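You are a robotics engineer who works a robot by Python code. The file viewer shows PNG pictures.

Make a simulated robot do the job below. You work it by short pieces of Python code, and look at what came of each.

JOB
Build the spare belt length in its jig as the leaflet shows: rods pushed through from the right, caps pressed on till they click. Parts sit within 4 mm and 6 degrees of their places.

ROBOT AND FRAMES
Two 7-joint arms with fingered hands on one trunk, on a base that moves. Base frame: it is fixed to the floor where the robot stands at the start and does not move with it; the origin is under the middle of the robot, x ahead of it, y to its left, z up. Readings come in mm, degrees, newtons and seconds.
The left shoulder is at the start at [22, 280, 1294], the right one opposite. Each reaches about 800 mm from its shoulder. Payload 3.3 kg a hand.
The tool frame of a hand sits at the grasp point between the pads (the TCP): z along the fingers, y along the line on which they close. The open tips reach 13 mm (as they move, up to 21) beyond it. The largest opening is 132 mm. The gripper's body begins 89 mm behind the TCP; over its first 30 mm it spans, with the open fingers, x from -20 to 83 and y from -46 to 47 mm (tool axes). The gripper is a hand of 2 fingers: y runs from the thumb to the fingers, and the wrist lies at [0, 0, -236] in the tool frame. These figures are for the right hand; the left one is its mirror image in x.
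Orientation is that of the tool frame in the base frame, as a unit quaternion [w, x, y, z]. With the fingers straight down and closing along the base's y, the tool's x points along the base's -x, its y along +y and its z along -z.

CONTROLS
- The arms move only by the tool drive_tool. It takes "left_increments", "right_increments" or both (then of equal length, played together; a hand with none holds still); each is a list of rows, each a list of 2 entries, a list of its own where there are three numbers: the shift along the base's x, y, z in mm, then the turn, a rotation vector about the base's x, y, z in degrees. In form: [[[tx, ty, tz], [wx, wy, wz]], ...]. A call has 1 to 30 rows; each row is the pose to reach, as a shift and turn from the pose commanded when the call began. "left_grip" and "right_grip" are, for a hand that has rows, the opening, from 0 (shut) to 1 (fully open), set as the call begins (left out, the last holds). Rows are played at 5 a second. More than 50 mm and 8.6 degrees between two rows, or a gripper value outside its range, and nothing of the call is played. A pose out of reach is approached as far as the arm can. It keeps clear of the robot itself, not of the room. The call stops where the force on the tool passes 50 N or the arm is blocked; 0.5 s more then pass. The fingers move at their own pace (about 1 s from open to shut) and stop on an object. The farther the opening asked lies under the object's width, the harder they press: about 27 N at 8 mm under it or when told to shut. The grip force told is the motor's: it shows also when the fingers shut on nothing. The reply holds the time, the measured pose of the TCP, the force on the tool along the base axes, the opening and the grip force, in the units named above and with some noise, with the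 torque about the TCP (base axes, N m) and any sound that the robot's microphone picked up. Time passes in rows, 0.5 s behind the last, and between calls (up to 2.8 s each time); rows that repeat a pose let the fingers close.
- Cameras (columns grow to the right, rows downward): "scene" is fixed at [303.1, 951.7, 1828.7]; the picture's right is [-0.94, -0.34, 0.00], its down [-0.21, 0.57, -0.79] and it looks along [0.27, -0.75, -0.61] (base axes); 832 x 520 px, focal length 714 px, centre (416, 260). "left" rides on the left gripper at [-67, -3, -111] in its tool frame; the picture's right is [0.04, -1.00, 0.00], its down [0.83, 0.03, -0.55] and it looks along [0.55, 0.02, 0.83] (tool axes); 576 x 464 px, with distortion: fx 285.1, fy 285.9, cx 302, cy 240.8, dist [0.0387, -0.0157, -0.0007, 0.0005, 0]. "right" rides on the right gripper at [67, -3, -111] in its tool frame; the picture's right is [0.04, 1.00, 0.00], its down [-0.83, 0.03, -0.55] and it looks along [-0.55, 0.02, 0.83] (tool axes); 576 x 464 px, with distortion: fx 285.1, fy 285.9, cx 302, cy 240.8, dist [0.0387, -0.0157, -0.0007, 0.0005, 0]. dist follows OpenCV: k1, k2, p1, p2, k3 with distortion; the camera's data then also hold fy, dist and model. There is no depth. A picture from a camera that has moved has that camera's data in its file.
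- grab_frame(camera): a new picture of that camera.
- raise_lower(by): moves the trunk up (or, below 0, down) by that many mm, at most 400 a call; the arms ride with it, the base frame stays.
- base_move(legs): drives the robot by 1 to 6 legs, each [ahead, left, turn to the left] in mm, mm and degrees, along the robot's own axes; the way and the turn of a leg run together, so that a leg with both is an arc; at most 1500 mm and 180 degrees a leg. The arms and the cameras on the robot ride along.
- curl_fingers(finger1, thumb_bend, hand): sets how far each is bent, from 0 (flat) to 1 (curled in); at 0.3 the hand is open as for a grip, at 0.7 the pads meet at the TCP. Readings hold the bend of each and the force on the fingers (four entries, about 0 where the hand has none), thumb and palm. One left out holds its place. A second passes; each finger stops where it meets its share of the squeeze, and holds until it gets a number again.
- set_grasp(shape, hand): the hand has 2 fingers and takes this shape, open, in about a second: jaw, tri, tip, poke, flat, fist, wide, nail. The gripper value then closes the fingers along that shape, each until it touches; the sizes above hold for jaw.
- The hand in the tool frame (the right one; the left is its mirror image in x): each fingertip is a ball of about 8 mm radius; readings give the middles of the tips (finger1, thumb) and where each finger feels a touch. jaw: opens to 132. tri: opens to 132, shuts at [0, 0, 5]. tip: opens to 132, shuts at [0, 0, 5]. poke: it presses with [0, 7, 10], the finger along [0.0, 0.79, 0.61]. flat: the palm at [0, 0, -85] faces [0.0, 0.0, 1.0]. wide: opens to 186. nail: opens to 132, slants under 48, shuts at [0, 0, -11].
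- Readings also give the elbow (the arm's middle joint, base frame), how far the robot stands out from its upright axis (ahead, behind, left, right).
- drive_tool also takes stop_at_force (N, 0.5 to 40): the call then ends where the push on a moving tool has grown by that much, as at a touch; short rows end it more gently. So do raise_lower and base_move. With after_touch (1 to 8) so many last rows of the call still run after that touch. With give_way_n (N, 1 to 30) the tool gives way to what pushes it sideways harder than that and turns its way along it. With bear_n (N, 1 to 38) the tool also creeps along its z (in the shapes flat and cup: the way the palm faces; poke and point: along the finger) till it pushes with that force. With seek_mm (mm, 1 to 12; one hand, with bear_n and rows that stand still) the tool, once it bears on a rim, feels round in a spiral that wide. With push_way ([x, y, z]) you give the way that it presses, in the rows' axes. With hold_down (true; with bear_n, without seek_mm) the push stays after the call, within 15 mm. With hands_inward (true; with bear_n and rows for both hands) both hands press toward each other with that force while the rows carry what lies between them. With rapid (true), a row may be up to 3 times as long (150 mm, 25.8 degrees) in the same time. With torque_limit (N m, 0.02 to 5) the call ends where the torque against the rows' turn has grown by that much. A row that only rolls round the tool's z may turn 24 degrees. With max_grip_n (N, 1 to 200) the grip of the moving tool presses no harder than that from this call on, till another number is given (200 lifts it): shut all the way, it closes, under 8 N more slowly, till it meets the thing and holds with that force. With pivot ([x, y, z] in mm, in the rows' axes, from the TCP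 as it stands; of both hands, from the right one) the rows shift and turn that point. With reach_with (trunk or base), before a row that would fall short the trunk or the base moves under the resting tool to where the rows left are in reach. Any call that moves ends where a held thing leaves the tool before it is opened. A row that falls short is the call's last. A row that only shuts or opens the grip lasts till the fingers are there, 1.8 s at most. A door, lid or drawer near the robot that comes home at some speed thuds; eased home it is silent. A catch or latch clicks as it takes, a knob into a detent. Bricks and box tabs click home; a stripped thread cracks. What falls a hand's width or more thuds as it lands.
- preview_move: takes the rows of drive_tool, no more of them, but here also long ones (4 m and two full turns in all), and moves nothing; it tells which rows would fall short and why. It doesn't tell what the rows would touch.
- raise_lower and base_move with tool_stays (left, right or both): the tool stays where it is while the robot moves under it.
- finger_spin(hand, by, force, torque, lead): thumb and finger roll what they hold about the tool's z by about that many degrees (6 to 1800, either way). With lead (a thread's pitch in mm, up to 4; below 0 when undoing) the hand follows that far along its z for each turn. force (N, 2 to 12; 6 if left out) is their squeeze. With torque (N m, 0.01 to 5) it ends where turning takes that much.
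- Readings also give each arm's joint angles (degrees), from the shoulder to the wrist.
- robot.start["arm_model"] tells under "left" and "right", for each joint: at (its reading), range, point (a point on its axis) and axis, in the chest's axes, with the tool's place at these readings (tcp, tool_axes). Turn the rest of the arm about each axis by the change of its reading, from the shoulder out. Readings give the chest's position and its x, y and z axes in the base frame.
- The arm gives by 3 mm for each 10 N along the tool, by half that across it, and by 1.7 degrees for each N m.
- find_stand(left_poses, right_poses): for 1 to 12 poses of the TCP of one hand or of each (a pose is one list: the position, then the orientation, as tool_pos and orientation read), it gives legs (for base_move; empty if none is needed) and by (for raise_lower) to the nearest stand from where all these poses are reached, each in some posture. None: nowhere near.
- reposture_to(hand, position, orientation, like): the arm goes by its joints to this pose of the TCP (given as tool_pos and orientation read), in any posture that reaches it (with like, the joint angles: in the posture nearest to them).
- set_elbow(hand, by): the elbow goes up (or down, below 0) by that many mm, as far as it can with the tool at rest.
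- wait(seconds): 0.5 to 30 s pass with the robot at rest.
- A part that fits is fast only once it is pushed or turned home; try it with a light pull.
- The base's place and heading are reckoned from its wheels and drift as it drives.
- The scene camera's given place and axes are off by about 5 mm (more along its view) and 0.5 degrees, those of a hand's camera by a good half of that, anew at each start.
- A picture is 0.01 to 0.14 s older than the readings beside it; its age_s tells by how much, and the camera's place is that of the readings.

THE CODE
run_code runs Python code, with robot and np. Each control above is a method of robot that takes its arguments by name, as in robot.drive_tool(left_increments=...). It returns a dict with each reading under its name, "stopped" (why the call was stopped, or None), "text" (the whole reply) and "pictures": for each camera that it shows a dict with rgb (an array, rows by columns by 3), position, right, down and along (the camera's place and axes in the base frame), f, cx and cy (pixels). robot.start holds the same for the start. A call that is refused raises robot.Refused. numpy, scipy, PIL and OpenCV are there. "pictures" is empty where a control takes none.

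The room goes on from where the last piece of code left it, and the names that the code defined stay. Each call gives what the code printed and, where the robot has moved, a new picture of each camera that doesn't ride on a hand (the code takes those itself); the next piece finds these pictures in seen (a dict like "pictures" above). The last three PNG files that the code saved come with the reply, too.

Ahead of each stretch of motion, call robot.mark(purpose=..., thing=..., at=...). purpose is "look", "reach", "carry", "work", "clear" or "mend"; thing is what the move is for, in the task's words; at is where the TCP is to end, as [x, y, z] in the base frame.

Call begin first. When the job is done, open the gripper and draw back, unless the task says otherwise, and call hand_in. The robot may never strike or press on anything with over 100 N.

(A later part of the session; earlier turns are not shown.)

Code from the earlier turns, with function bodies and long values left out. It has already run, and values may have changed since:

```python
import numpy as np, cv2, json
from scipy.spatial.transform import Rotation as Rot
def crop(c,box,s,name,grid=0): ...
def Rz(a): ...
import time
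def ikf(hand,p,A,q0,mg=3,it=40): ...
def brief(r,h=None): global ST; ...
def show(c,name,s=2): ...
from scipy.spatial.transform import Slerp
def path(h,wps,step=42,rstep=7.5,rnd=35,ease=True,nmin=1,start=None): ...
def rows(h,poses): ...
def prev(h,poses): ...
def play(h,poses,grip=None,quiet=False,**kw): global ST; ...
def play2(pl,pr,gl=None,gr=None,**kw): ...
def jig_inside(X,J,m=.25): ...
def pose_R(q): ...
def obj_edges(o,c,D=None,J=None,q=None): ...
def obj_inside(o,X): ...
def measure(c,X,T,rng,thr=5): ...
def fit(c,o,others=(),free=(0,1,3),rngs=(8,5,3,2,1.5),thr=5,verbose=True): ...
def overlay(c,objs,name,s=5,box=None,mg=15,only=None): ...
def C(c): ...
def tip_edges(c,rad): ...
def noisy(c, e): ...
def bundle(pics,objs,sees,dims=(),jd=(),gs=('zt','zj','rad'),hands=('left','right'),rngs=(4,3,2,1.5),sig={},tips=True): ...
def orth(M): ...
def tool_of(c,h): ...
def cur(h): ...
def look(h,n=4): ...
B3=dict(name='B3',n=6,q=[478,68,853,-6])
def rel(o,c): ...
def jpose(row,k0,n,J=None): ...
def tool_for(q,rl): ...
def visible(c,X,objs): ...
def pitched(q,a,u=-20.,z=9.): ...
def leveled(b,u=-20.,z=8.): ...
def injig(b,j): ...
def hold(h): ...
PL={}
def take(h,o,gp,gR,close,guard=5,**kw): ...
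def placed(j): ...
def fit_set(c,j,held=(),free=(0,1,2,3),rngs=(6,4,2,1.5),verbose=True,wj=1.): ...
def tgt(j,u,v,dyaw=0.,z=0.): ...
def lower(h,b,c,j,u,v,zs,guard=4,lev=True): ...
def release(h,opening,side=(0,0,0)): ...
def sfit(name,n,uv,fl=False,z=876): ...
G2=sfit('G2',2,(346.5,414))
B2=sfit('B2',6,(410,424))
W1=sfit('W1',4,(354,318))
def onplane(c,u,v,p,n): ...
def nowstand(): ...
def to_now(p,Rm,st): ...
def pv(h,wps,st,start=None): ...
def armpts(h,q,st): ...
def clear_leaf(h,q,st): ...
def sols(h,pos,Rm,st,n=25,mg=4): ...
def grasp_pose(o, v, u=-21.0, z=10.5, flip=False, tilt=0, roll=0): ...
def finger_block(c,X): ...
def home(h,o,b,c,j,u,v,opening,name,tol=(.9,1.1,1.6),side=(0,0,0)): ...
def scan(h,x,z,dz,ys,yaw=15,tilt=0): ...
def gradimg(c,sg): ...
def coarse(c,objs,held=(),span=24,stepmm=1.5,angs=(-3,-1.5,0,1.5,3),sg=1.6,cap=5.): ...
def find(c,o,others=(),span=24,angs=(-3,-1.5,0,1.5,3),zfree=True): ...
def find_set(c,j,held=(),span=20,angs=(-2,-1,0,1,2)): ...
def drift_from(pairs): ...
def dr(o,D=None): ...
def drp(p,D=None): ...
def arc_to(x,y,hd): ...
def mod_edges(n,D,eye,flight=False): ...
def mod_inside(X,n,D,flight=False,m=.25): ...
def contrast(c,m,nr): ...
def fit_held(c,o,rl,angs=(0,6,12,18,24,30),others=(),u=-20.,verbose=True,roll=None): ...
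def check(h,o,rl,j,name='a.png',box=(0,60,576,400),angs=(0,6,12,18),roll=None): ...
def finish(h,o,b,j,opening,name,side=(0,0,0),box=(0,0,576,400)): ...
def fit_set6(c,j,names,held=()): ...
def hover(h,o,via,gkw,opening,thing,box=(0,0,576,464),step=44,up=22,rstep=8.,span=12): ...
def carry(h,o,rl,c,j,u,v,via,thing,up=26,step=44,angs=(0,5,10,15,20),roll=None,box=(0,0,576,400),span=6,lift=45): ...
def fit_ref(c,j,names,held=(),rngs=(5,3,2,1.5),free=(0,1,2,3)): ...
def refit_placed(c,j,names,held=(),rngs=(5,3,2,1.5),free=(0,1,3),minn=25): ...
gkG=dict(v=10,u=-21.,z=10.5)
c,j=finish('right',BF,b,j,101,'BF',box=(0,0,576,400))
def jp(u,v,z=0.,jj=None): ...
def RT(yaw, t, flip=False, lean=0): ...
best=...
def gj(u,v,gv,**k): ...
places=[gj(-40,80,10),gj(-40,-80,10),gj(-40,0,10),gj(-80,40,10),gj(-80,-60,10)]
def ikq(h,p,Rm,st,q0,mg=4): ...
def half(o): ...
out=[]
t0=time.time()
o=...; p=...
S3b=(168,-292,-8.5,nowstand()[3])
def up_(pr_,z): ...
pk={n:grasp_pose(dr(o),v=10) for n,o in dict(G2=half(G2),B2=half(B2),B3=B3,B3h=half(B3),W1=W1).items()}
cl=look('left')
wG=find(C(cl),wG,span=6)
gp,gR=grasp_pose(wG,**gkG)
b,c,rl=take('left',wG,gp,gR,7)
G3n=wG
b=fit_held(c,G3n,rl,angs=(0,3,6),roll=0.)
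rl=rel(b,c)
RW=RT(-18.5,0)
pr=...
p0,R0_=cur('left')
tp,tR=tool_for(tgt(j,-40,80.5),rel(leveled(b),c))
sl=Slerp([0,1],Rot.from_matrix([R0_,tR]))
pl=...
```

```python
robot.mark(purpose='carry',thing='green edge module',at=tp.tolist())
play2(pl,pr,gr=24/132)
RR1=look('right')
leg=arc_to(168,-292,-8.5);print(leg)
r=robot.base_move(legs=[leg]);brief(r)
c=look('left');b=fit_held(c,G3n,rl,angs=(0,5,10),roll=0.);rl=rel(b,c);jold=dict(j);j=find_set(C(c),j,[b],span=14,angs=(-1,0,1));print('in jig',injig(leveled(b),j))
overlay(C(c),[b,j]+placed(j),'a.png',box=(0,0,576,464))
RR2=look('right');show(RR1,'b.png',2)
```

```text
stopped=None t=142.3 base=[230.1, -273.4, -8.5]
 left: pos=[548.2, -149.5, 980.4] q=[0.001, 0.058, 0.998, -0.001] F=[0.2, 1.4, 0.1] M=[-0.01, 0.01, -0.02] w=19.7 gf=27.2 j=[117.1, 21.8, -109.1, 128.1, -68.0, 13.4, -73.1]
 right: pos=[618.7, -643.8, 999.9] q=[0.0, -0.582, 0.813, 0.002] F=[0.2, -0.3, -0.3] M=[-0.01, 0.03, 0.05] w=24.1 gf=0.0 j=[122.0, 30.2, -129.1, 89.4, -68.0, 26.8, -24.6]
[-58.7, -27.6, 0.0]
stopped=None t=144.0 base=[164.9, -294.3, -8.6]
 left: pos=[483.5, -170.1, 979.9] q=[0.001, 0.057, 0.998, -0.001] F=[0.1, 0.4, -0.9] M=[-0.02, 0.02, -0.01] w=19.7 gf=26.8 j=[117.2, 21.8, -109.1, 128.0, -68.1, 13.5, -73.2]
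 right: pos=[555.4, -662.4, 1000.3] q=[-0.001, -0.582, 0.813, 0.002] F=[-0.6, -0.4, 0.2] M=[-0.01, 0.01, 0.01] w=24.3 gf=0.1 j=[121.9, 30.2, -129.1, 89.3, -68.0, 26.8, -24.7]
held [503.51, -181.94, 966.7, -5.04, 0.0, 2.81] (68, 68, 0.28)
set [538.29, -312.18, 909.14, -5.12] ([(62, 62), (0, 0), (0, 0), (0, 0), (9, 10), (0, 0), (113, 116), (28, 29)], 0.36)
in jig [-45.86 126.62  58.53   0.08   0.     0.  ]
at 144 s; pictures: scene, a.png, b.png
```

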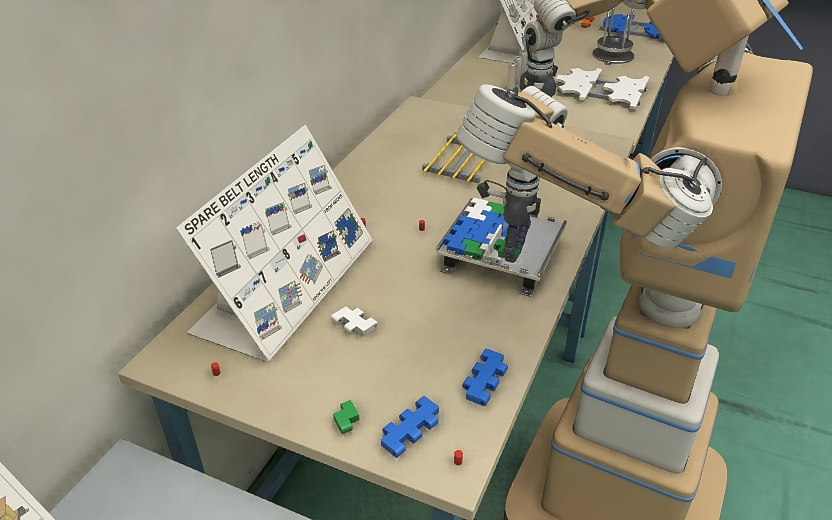

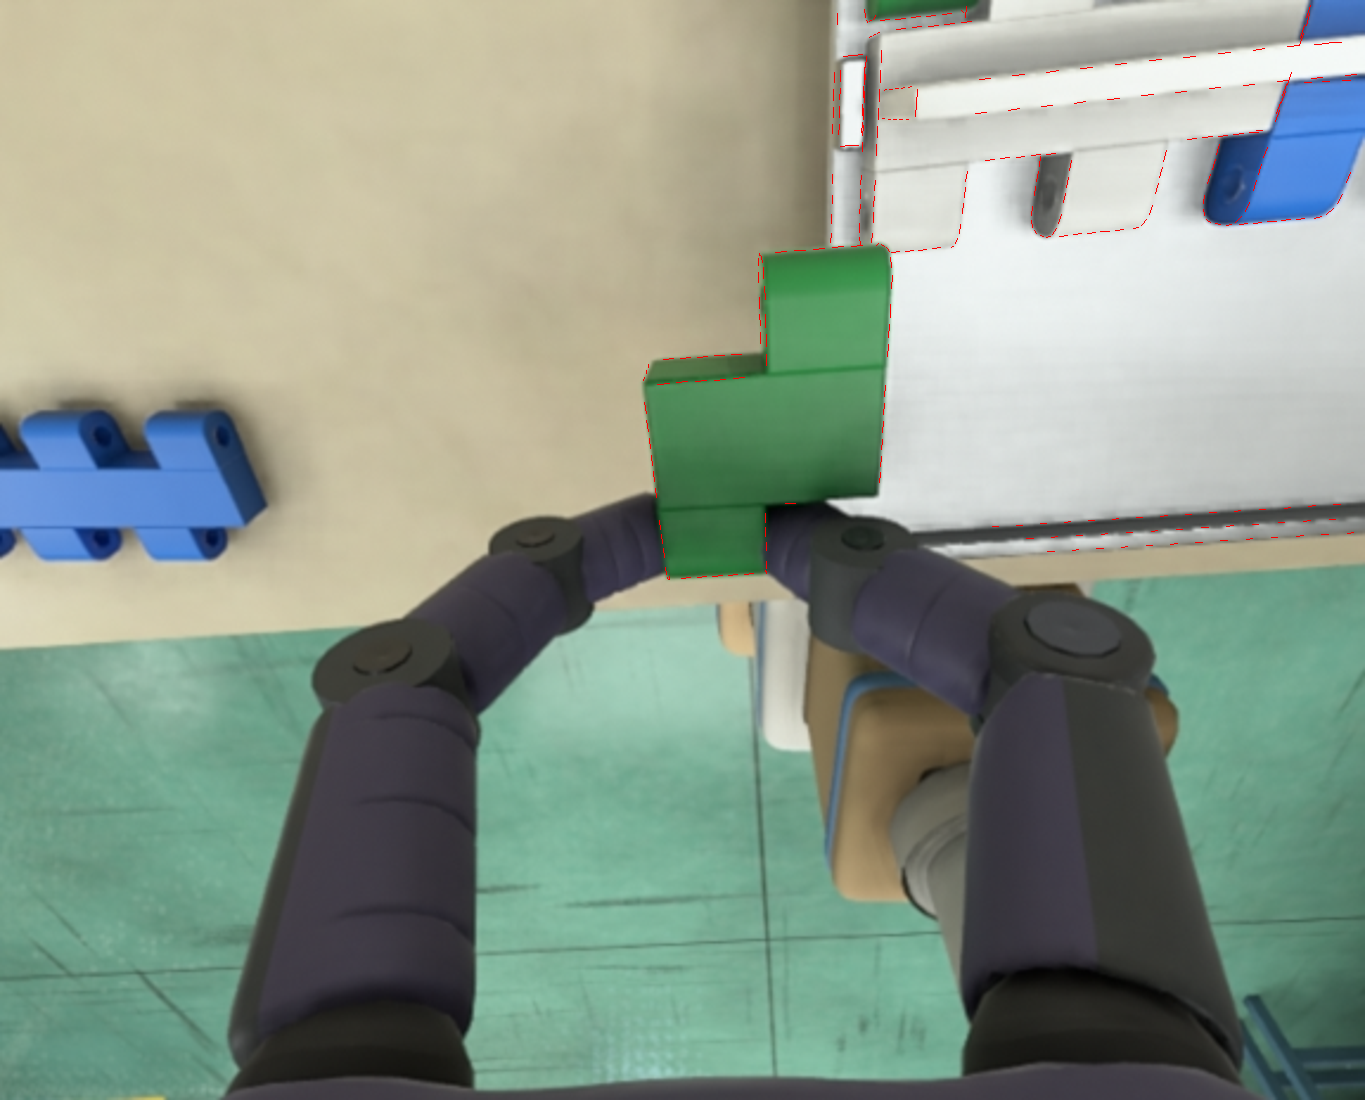

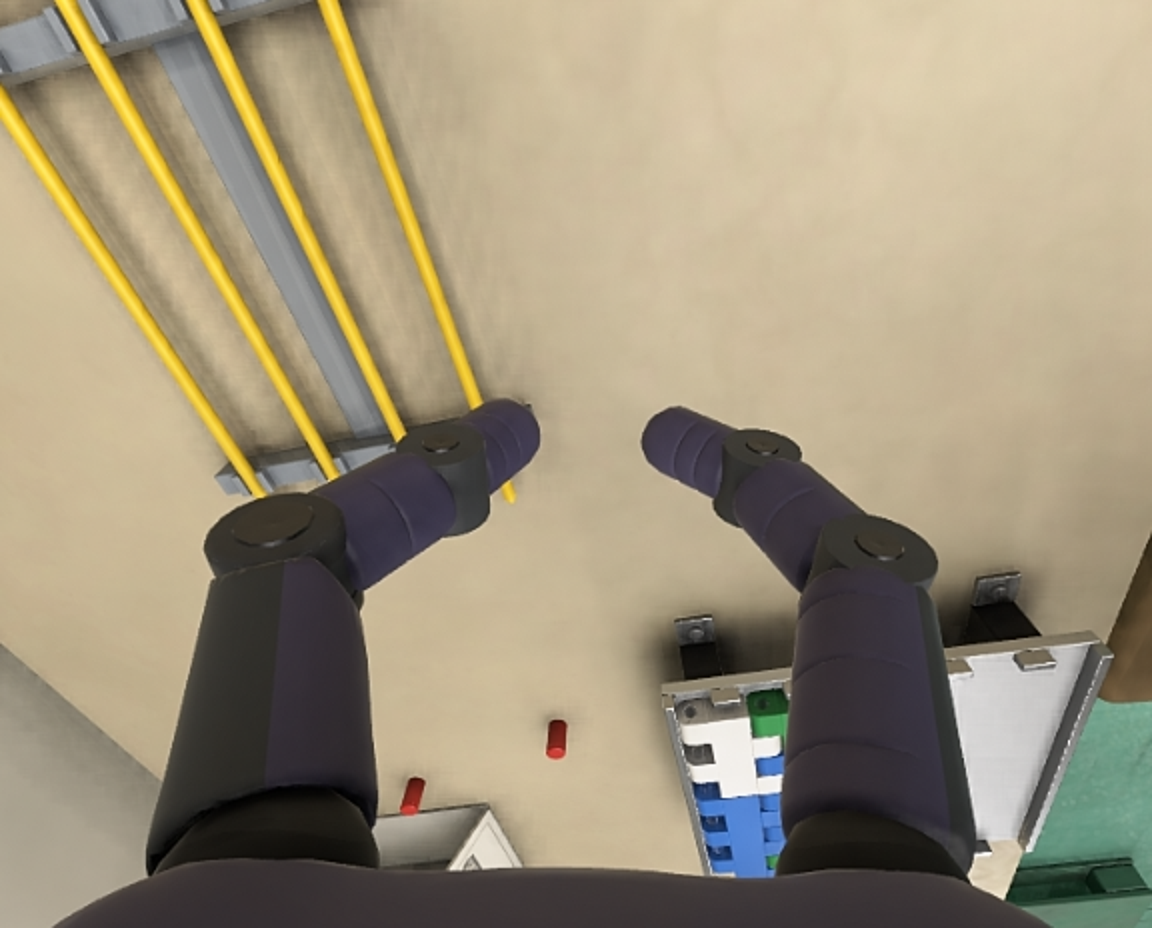

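```python
res=carry('left',G3n,rl,c,j,-40.3,79.8,[],'green edge module',up=21,lift=0,roll=0.,angs=(0,3,6))
b,c,j,rl=res
```

```text
4 every row is in reach
stopped=None t=145.1 base=[165.1, -294.2, -8.6]
 left: pos=[485.6, -217.4, 943.0] q=[0.001, 0.058, 0.998, 0.0] F=[-0.9, 0.4, -0.5] M=[-0.05, -0.01, 0.03] w=19.7 gf=27.8 j=[110.5, 11.4, -110.3, 118.9, -66.7, 8.9, -72.1]
[29.5, 0.0, 0.0, 0.0, 25.2, 0.0]
held [503.44, -231.34, 930.63, -5.49, 0.0, 2.96] (67, 68, 0.31)
set [537.45, -313.72, 909.6, -5.23] ([(61, 63), (0, 0), (0, 0), (0, 0), (14, 15), (9, 11), (93, 105), (56, 58)], 0.41)
in jig [-40.94  78.94  22.05  -0.26   0.     0.  ] pitch 3.0
at 145 s; pictures: scene, a.png
```

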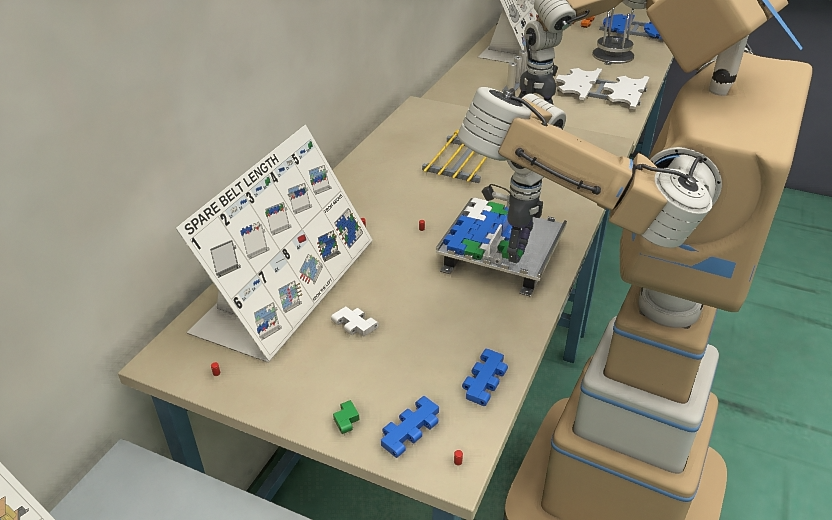

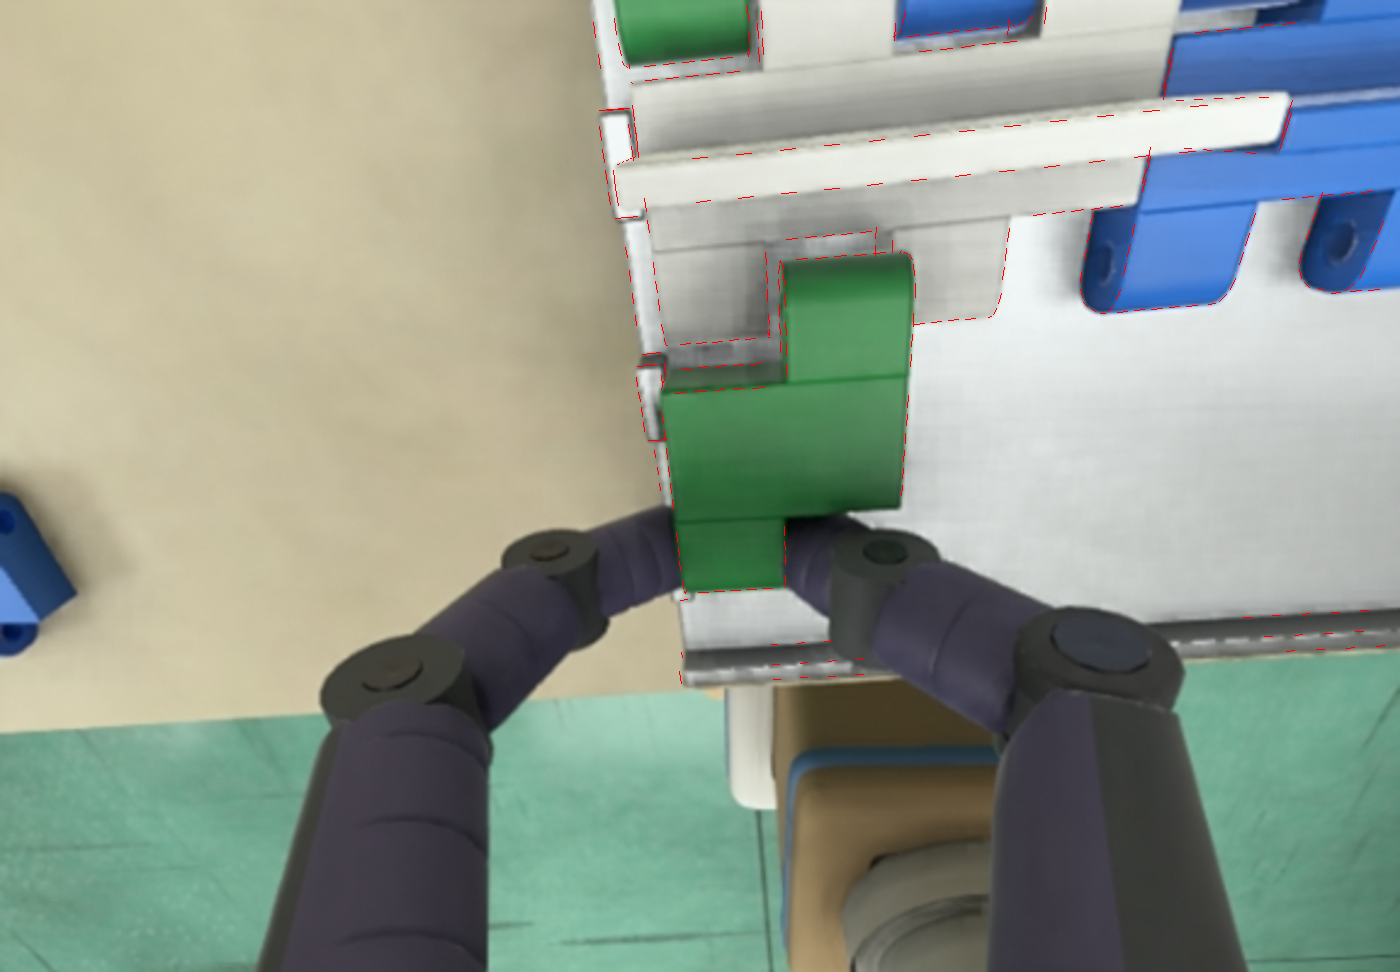

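```python
r=lower('left',b,c,j,-40.3,79.7,[20.5,19,17,14.5,12.5],guard=3)
b,c,j,rl=check('left',G3n,rl,j,angs=(0,-3,-6),roll=0.,box=(150,0,500,300))
```

```text
step [  0.65   0.62 -22.05]
stopped=None t=146.6 base=[165.1, -294.2, -8.6]
 left: pos=[485.6, -216.6, 932.9] q=[0.001, 0.058, 0.998, -0.001] F=[1.1, 0.1, 0.9] M=[-0.01, 0.02, 0.01] w=19.7 gf=26.9 j=[108.9, 11.2, -111.3, 118.4, -66.2, 7.0, -72.5]
held [503.87, -228.93, 918.55, -5.37, 0.0, 3.09] (68, 69, 0.23)
set [537.44, -312.0, 908.29, -5.31] ([(65, 69), (0, 0), (0, 0), (0, 0), (13, 14), (8, 9), (91, 102), (48, 49)], 0.44)
in jig [-40.66  79.61  11.33  -0.06   0.     0.  ] pitch 3.1
at 147 s; pictures: scene, a.png
```

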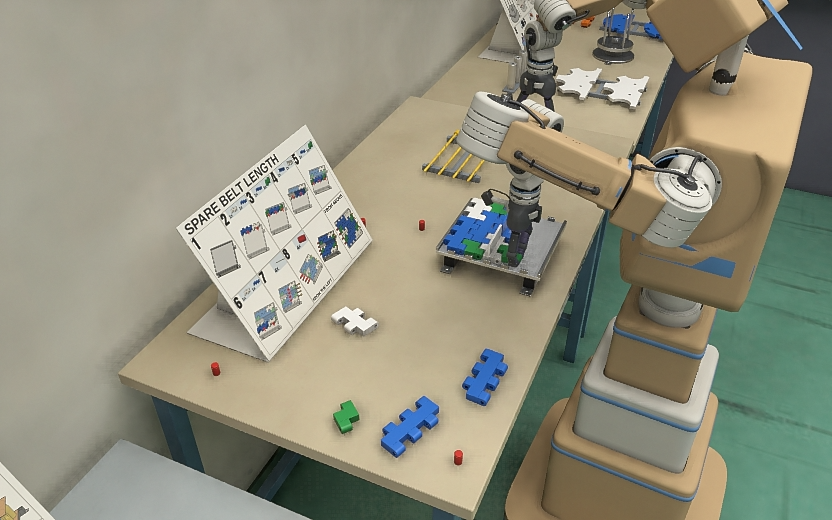

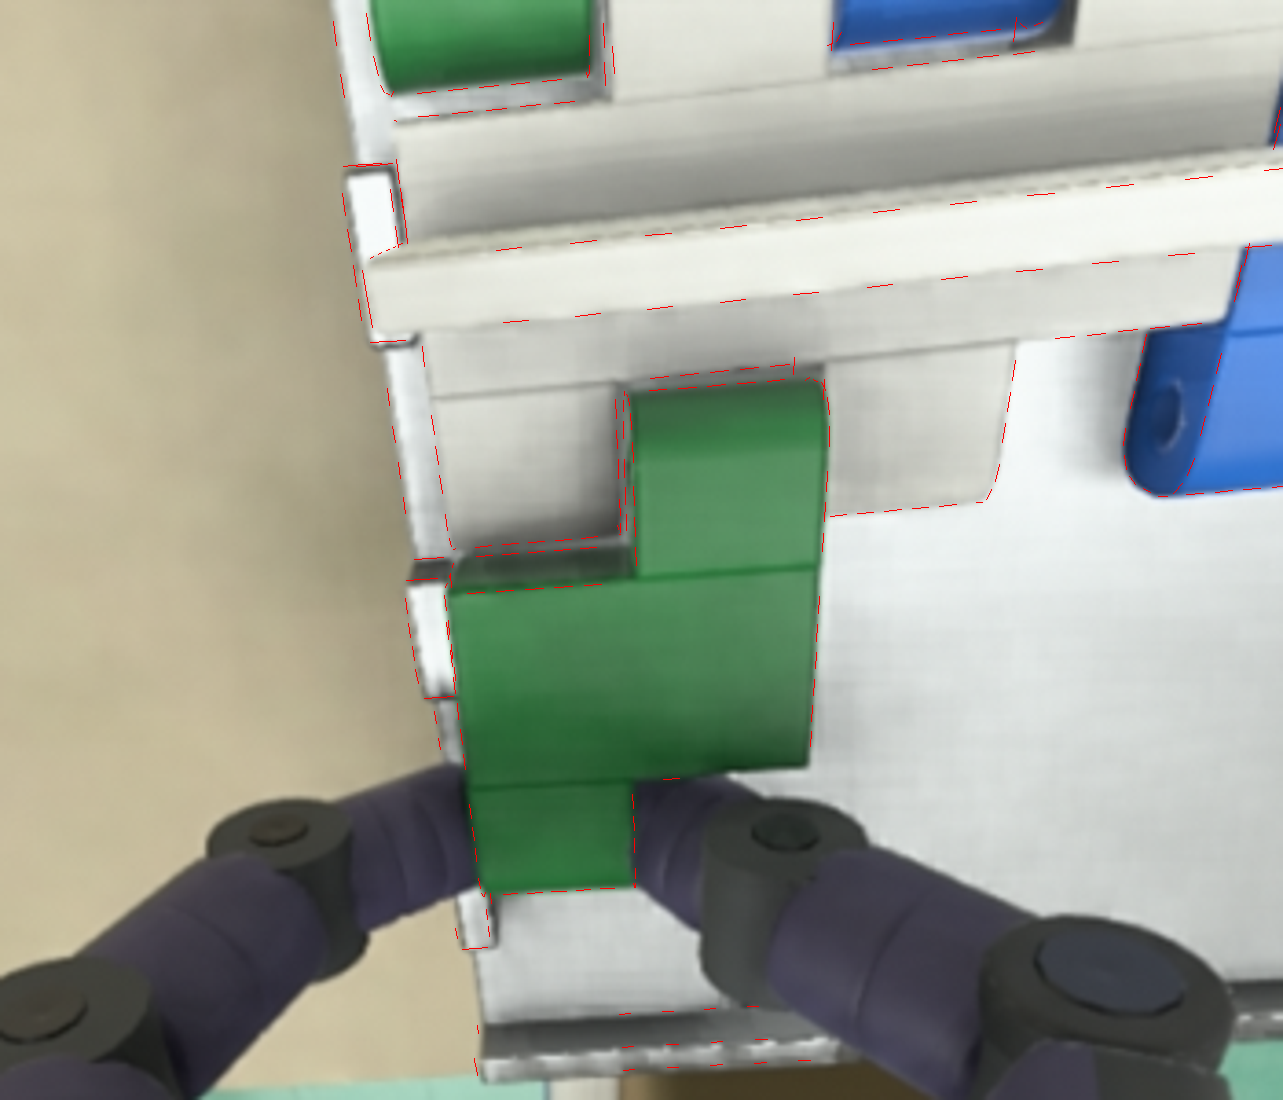

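```python
r=lower('left',b,c,j,-40.3,80.0,[9,6,3,1,0.2],guard=4)
b,c,j,rl=check('left',G3n,rl,j,angs=(0,-3,-6),roll=0.,box=(150,0,500,300))
```

```text
step [  0.38   0.33 -11.33]
stopped=None t=147.9 base=[165.1, -294.2, -8.6]
 left: pos=[487.0, -216.3, 921.8] q=[0.001, 0.057, 0.998, -0.001] F=[1.3, -0.5, 0.3] M=[-0.07, -0.01, -0.01] w=19.7 gf=27.6 j=[107.5, 11.1, -112.3, 117.7, -65.8, 5.5, -73.3]
held [505.21, -228.32, 910.51, -6.53, 0.0, 2.99] (62, 68, 0.27)
set [538.57, -312.13, 910.45, -5.62] ([(61, 78), (0, 0), (0, 0), (0, 0), (12, 14), (1, 8), (96, 103), (32, 33)], 0.62)
in jig [-40.97  80.13   1.09  -0.91   0.     0.  ] pitch 3.0
at 148 s; pictures: scene, a.png
```

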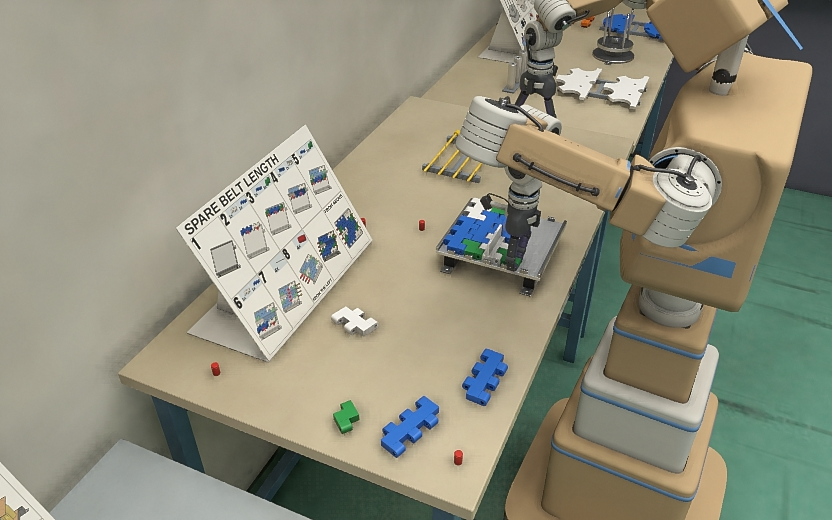

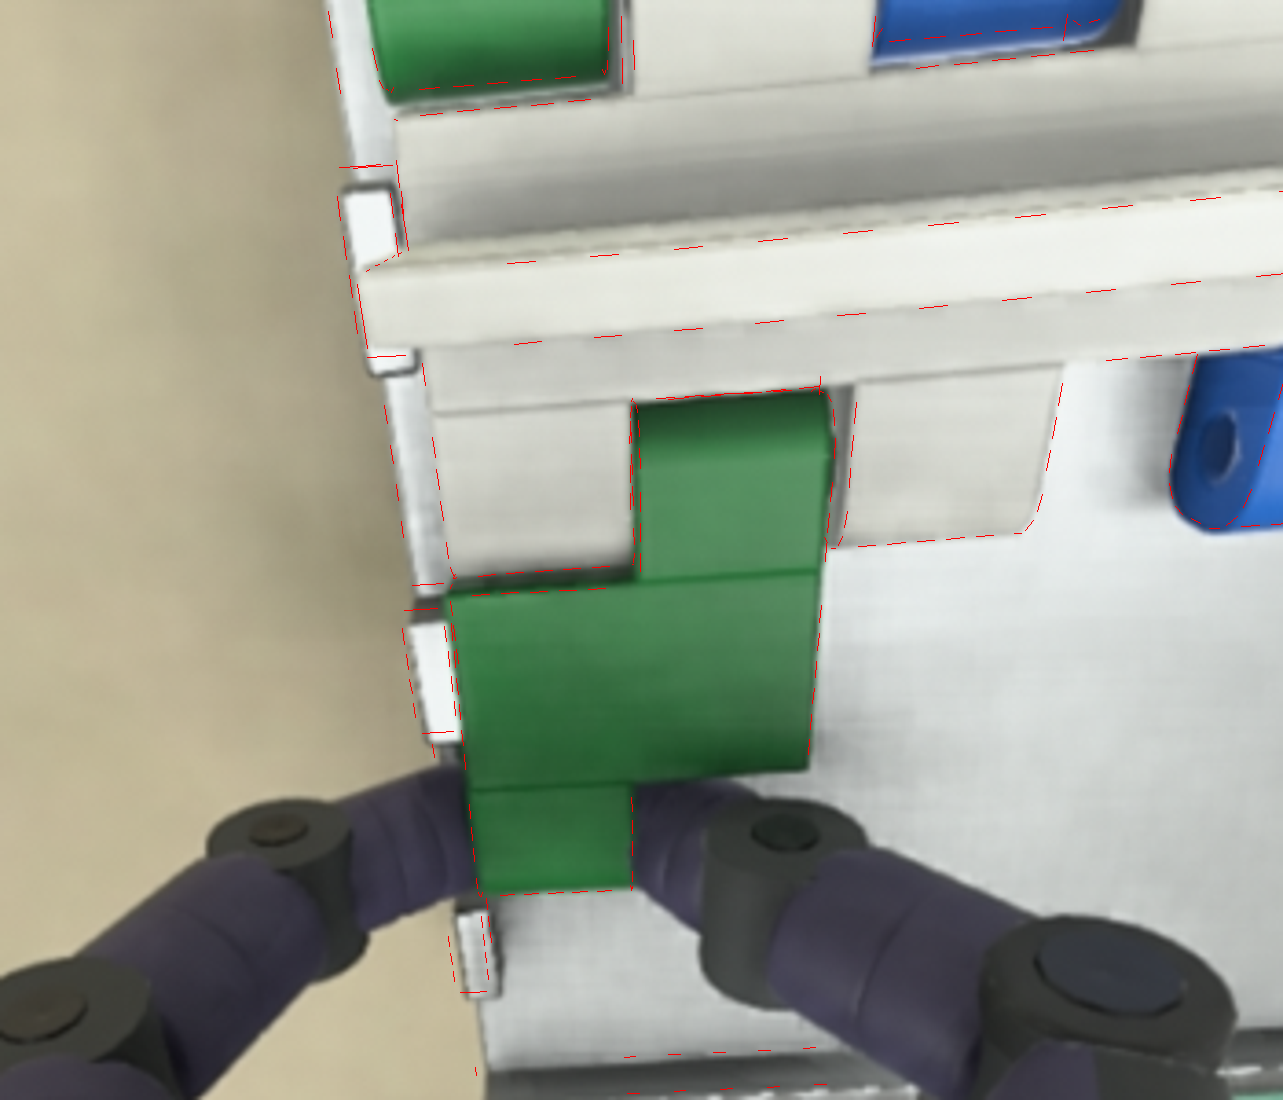

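```python
c,j=finish('left',G3n,b,j,28,'G3')
j=fit_ref(C(c),j,['BF','G1','B1']);refit_placed(C(c),j,['WF','G3','BF']);overlay(C(c),[j]+placed(j),'a.png',box=(100,0,576,330))
print(PL)
```

```text
stopped=None t=148.7 base=[165.1, -294.2, -8.6]
 left: pos=[486.5, -216.1, 921.8] q=[0.001, 0.058, 0.998, -0.001] F=[-0.5, -0.2, 1.1] M=[0.02, -0.02, 0.01] w=25.6 gf=0.0 j=[107.5, 11.1, -112.2, 117.8, -65.8, 5.5, -73.3]
[1.0, 0.1, 0.1, 0.0, 1.5, 0.0]
stopped=None t=150.1 base=[165.1, -294.2, -8.6]
 left: pos=[485.7, -216.6, 952.7] q=[0.002, 0.058, 0.998, -0.001] F=[-0.6, 0.5, -0.3] M=[0.0, -0.01, 0.0] w=27.1 gf=0.1 j=[111.6, 12.1, -109.0, 119.5, -67.5, 10.2, -71.9]
set [537.36, -312.51, 909.5, -5.81] ([(58, 84), (0, 0), (0, 0), (0, 0), (12, 15), (8, 16), (106, 111), (63, 65), (32, 68)], 0.51)
too few edges
B4 in jig [80.   39.82  0.    0.  ] (0, 1, 9) (not used)
too few edges
W2 in jig [ 80.32 -59.98   0.     0.06] (0, 1, 9) (not used)
too few edges
G4 in jig [ 41.59 -79.75   0.     1.67] (0, 1, 9) (not used)
G1 in jig [39.93 81.21  0.    1.23] (12, 15, 0.16) (not used)
B1 in jig [41.07  1.05  0.    0.94] (14, 14, 0.12) (not used)
WF in jig [-0.29 59.86  0.    0.58] (104, 110, 0.38) 
BF in jig [ -0.55 -39.41   0.     0.79] (64, 66, 0.22) 
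G3 in jig [-40.8   80.7    0.    -0.77] (38, 66, 0.39) (not used)
set [537.32, -312.57, 909.34, -5.83] ([(59, 84), (0, 0), (0, 0), (0, 0), (11, 15), (9, 17), (104, 111), (64, 66), (31, 67)], 0.42)
set [537.06, -312.83, 908.73, -5.29] ([(68, 81), (14, 15), (17, 19), (65, 67)], 0.35)
WF in jig [ 0.46 60.1   0.    0.14] (104, 109, 0.38) 
BF in jig [ -0.79 -39.52   0.     0.32] (65, 66, 0.2) 
G3 in jig [-39.89  81.48   0.    -1.39] (38, 64, 0.42) (not used)
{'B4': {'name': 'B4', 'n': 6, 'uv': array([80.  , 39.82,  0.  ])}, 'W2': {'name': 'W2', 'n': 4, 'uv': array([ 80.32, -59.98,   0.06])}, 'G4': {'name': 'G4', 'n': 2, 'uv': array([ 41.59, -79.75,   1.67])}, 'G1': {'name': 'G1', 'n': 2, 'fl': False, 'uv': array([40.51, 80.95,  0.44])}, 'B1': {'name': 'B1', 'n': 6, 'fl': False, 'uv': array([41.18, -0.48,  0.05])}, 'WF': {'name': 'WF', 'n': 4, 'fl': True, 'uv': array([ 0.46, 60.1 ,  0.14])}, 'BF': {'name': 'BF', 'n': 6, 'fl': True, 'uv': array([ -0.79, -39.52,   0.32])}, 'G3': {'name': 'G3', 'n': 2, 'fl': False, 'uv': array([-40.97,  80.13,  -0.91])}}
at 150 s; pictures: scene, a.png
```

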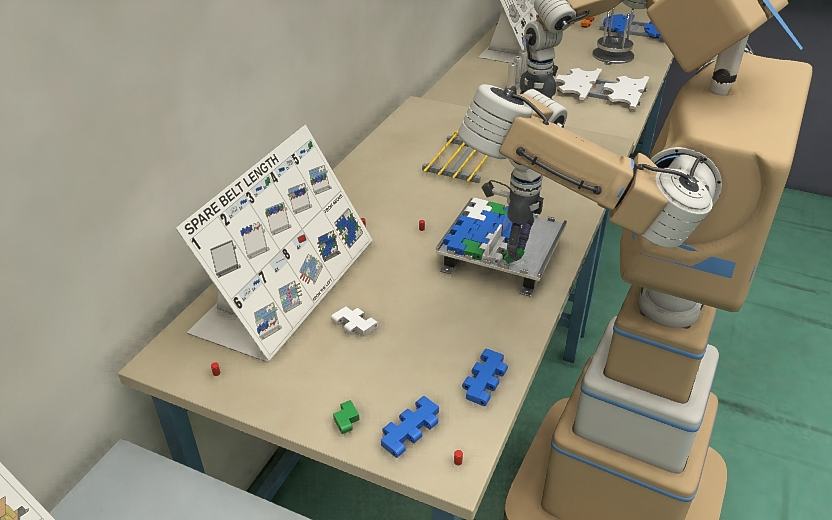

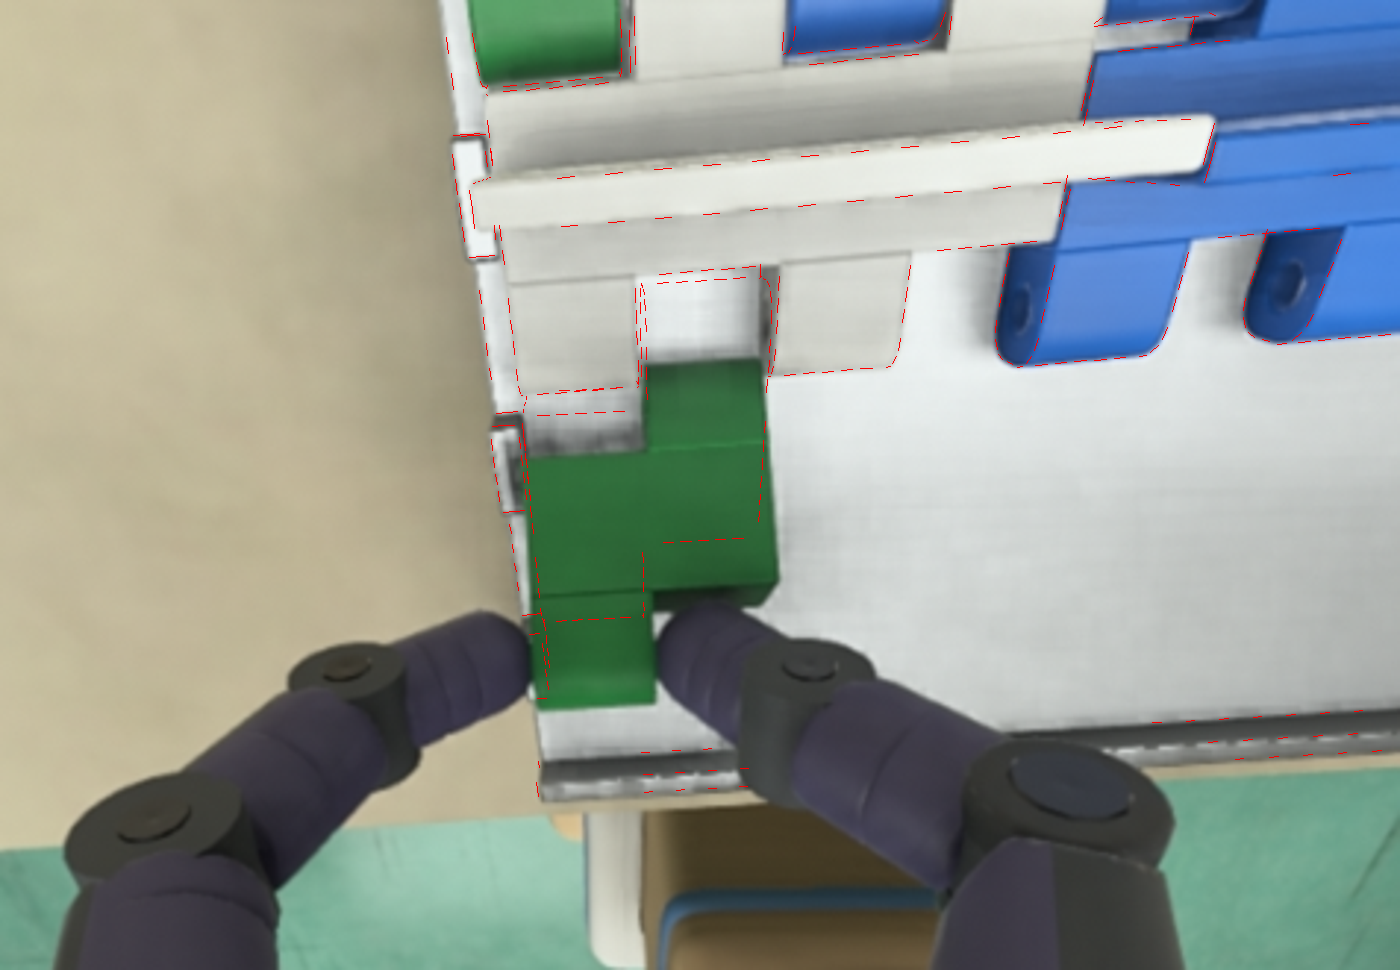

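```python
print(ST['left_fingertips'],ST['left_finger forces'],ST['left_touch'],ST['left_bend'],ST['left_width'])
del PL['G3']
c=look('left');crop(c,(200,90,420,280),6,'b.png')
best=None
for a in (25,35,45,55):
    o=dict(G3n);q=np.r_[tgt(j,-40.5,80.3),0,0];q=pitched(q,a,-20.);piv=q[:3]+pose_R(q)@[20,0,8];q[2]+=j['q'][2]+8-piv[2];o['q']=q;o['fit']=(0,1,9)
    fit(C(c),o,(),free=(0,1,2,3,5),rngs=(10,8,6,4,2,1.5),verbose=False);print(a,injig(o,j),o['fit'])
    if best is None or o['fit'][0]>best['fit'][0]:best=o
o=best;overlay(C(c),[o],'a.png',box=(200,90,420,280))
for nm,pt in (('near',[-20,10,8]),('far',[20,-10,8])):print(nm,Rz(-j['q'][3])@(o['q'][:3]+pose_R(o['q'])@pt-j['q'][:3]))
p,Rm,_=c['tool'];print('tcp',Rz(-j['q'][3])@(p-j['q'][:3]))
```

```text
Traceback (most recent call last):
  File "code127", line 1, in <module>
    print(ST['left_fingertips'],ST['left_finger forces'],ST['left_touch'],ST['left_bend'],ST['left_width'])
                                                         ~~^^^^^^^^^^^^^^
KeyError: 'left_touch'
at 150 s; pictures: none, as the robot has not moved
```

```python
print(ST['left_fingertips'],ST['left_finger forces'],ST['left_bend'],ST['left_width'])
del PL['G3']
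c=look('left');crop(c,(200,90,420,280),6,'b.png')
best=None
for a in (25,35,45,55):
    o=dict(G3n);q=np.r_[tgt(j,-40.5,80.3),0,0];q=pitched(q,a,-20.);piv=q[:3]+pose_R(q)@[20,0,8];q[2]+=j['q'][2]+8-piv[2];o['q']=q;o['fit']=(0,1,9)
    fit(C(c),o,(),free=(0,1,2,3,5),rngs=(10,8,6,4,2,1.5),verbose=False);print(a,injig(o,j),o['fit'])
    if best is None or o['fit'][0]>best['fit'][0]:best=o
o=best;overlay(C(c),[o],'a.png',box=(200,90,420,280))
for nm,pt in (('near',[-20,10,8]),('far',[20,-10,8])):print(nm,Rz(-j['q'][3])@(o['q'][:3]+pose_R(o['q'])@pt-j['q'][:3]))
p,Rm,_=c['tool'];print('tcp',Rz(-j['q'][3])@(p-j['q'][:3]))
s_=robot.grab_frame(camera='scene')['pictures']['scene'];crop(s_,(470,210,560,290),12,'c.png')
```

```text
[[0.6, 17.4, 2.7], [-0.1, -17.9, 3.3]] [0.2, 0.1, 0.0, 0.0, 0.4, 0.0] [0.65, 0.62] 27.1
25 [-51.85  80.29  17.08   1.37   0.    36.29] (67, 70, 0.26)
35 [-53.32  80.18  16.27   0.     0.    40.72] (68, 68, 0.18)
45 [-53.32  80.18  16.27   0.     0.    40.72] (68, 68, 0.18)
55 [-53.32  80.18  16.27   0.     0.    40.72] (68, 68, 0.18)
near [-63.26  90.18  35.38]
far [-32.95  70.18   9.28]
tcp [-60.58  90.42  43.9 ]
at 150 s; pictures: b.png, a.png, c.png
```

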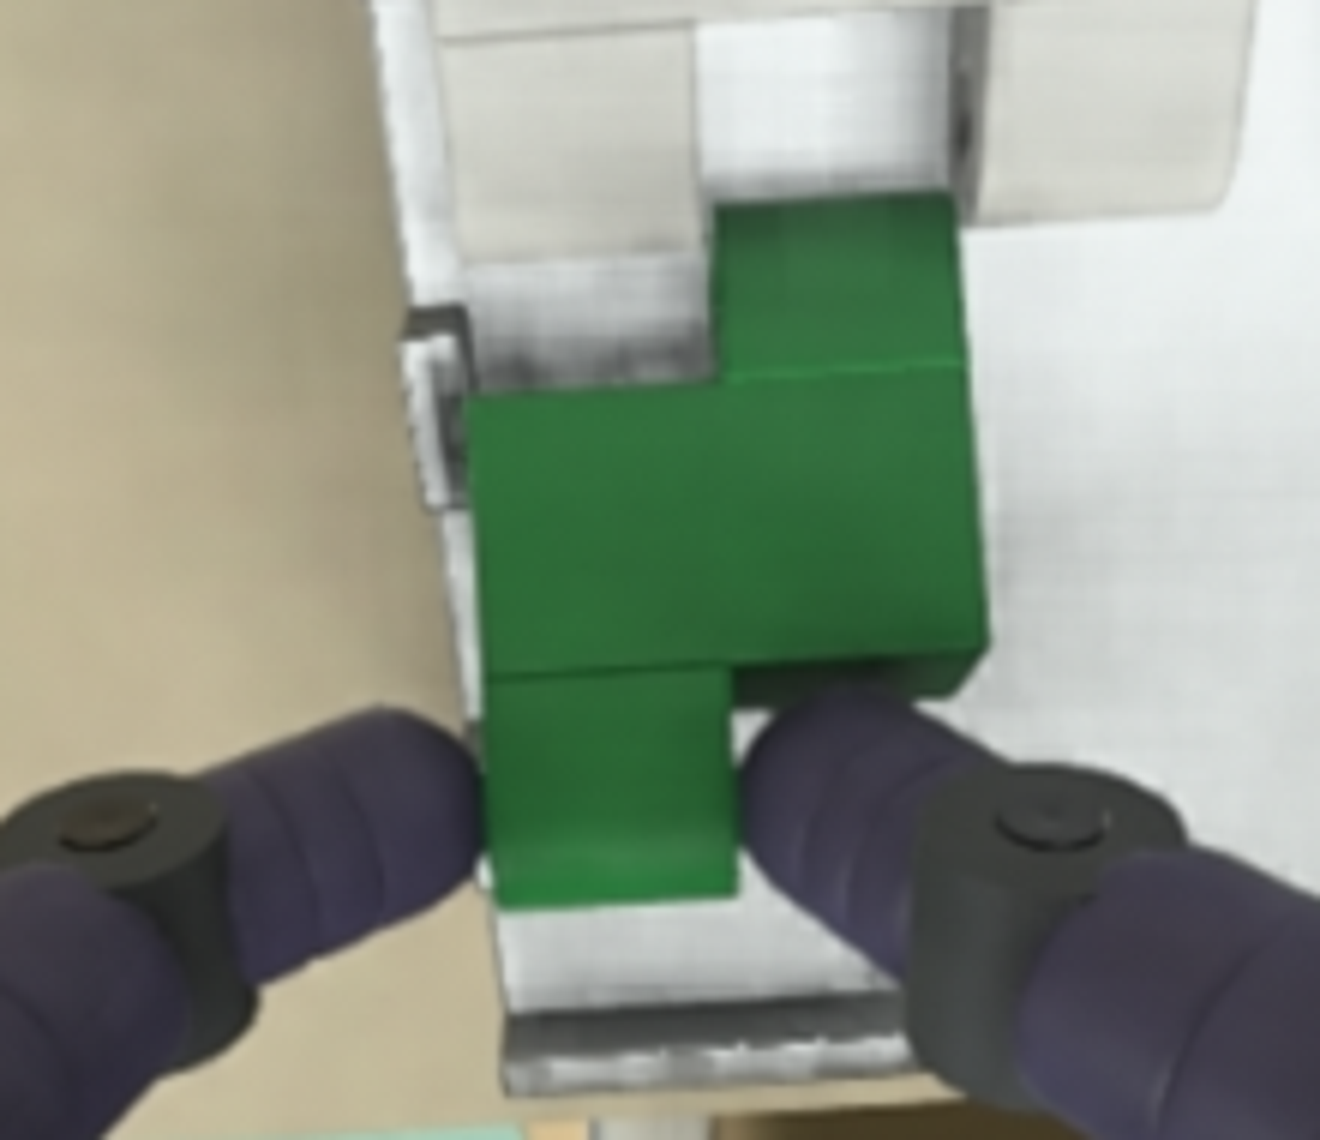

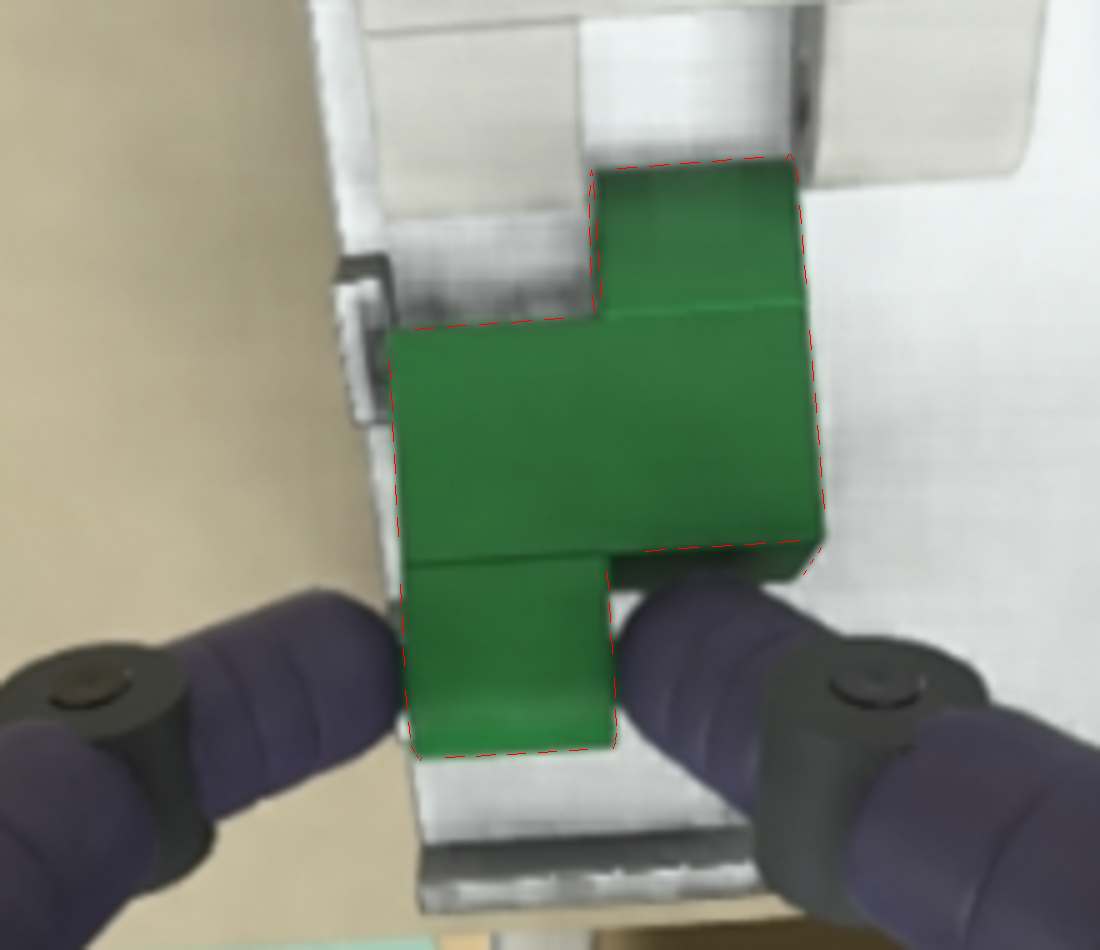

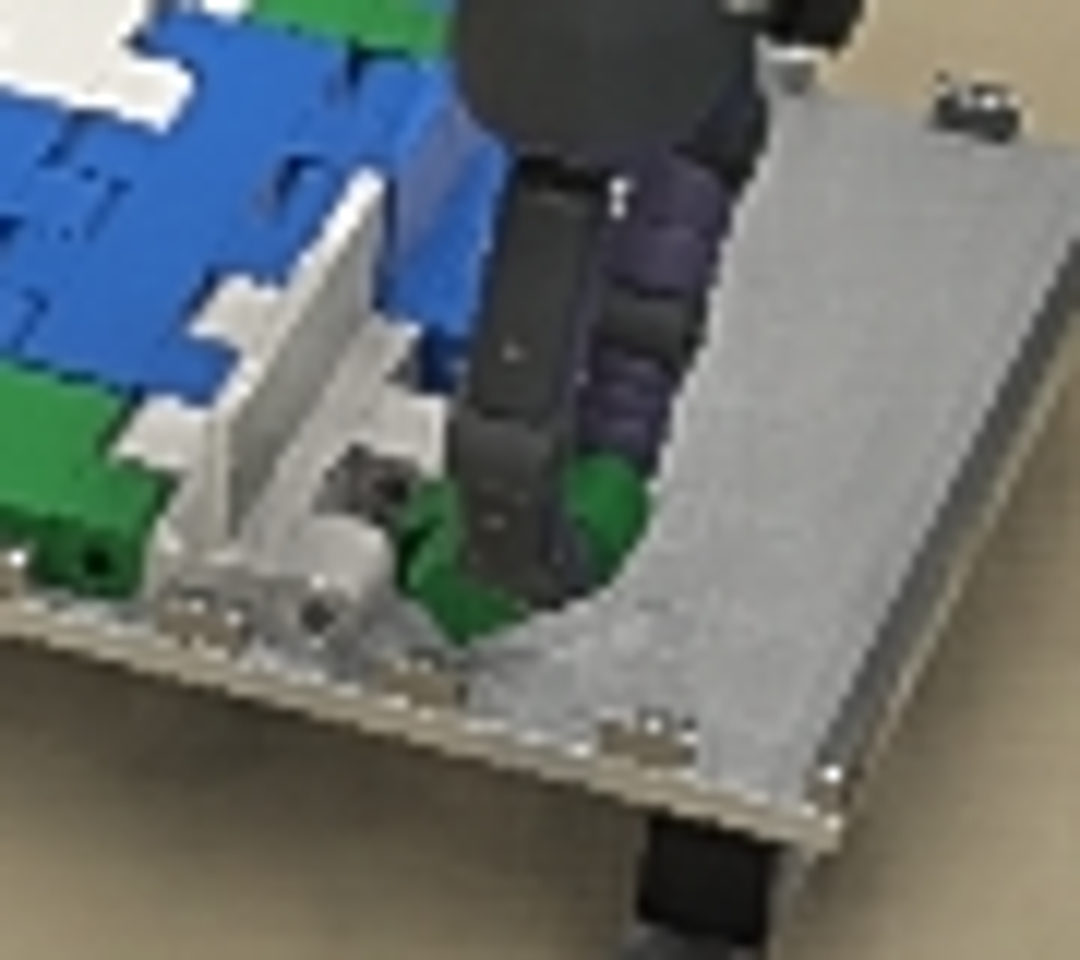

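```python
p0,R0_=cur('left');du=Rz(j['q'][3])@[-1.0,-0.1,0]
robot.mark(purpose='mend',thing='green edge module',at=(p0+du+[0,0,-29.5]).tolist())
r=play('left',[(p0+du*min(1,dz/20)+[0,0,-dz],R0_) for dz in (3,7,11,15,19,23,26,28.5,29.5)],stop_at_force=3)
c=look('left');best=None
for a in (0,8,16):
    o=dict(G3n);o['q']=pitched(np.r_[tgt(j,-40.3,80.2),0,0],a,20.);o['fit']=(0,1,9)
    fit(C(c),o,(),free=(0,1,2,3,5),rngs=(10,8,6,4,2,1.5),verbose=False)
    if best is None or o['fit'][0]>best['fit'][0]:best=o
b=best;j=fit_set(C(c),j,[b]);print(injig(b,j),b['fit']);overlay(C(c),[b,j]+placed(j),'a.png',box=(150,0,500,300));print(ST['left_fingertips'],ST['left_finger forces'])
```

```text
stopped=None t=152.3 base=[165.1, -294.2, -8.6]
 left: pos=[485.1, -216.3, 921.2] q=[0.001, 0.058, 0.998, -0.001] F=[-0.8, -0.4, 1.2] M=[0.0, -0.03, -0.02] w=27.0 gf=0.1 j=[107.2, 11.3, -111.8, 118.1, -66.3, 5.3, -73.1]
set [537.99, -313.65, 908.72, -5.38] ([(75, 79), (0, 0), (0, 0), (0, 0), (11, 13), (6, 6), (97, 100), (32, 33)], 0.46)
[-41.28  80.35  -0.19  -2.3    0.    -0.49] (65, 69, 0.25)
[[0.6, 17.4, 2.7], [-0.1, -17.9, 3.3]] [0.0, 0.0, 0.0, 0.0, 1.3, 0.1]
at 152 s; pictures: scene, a.png
```

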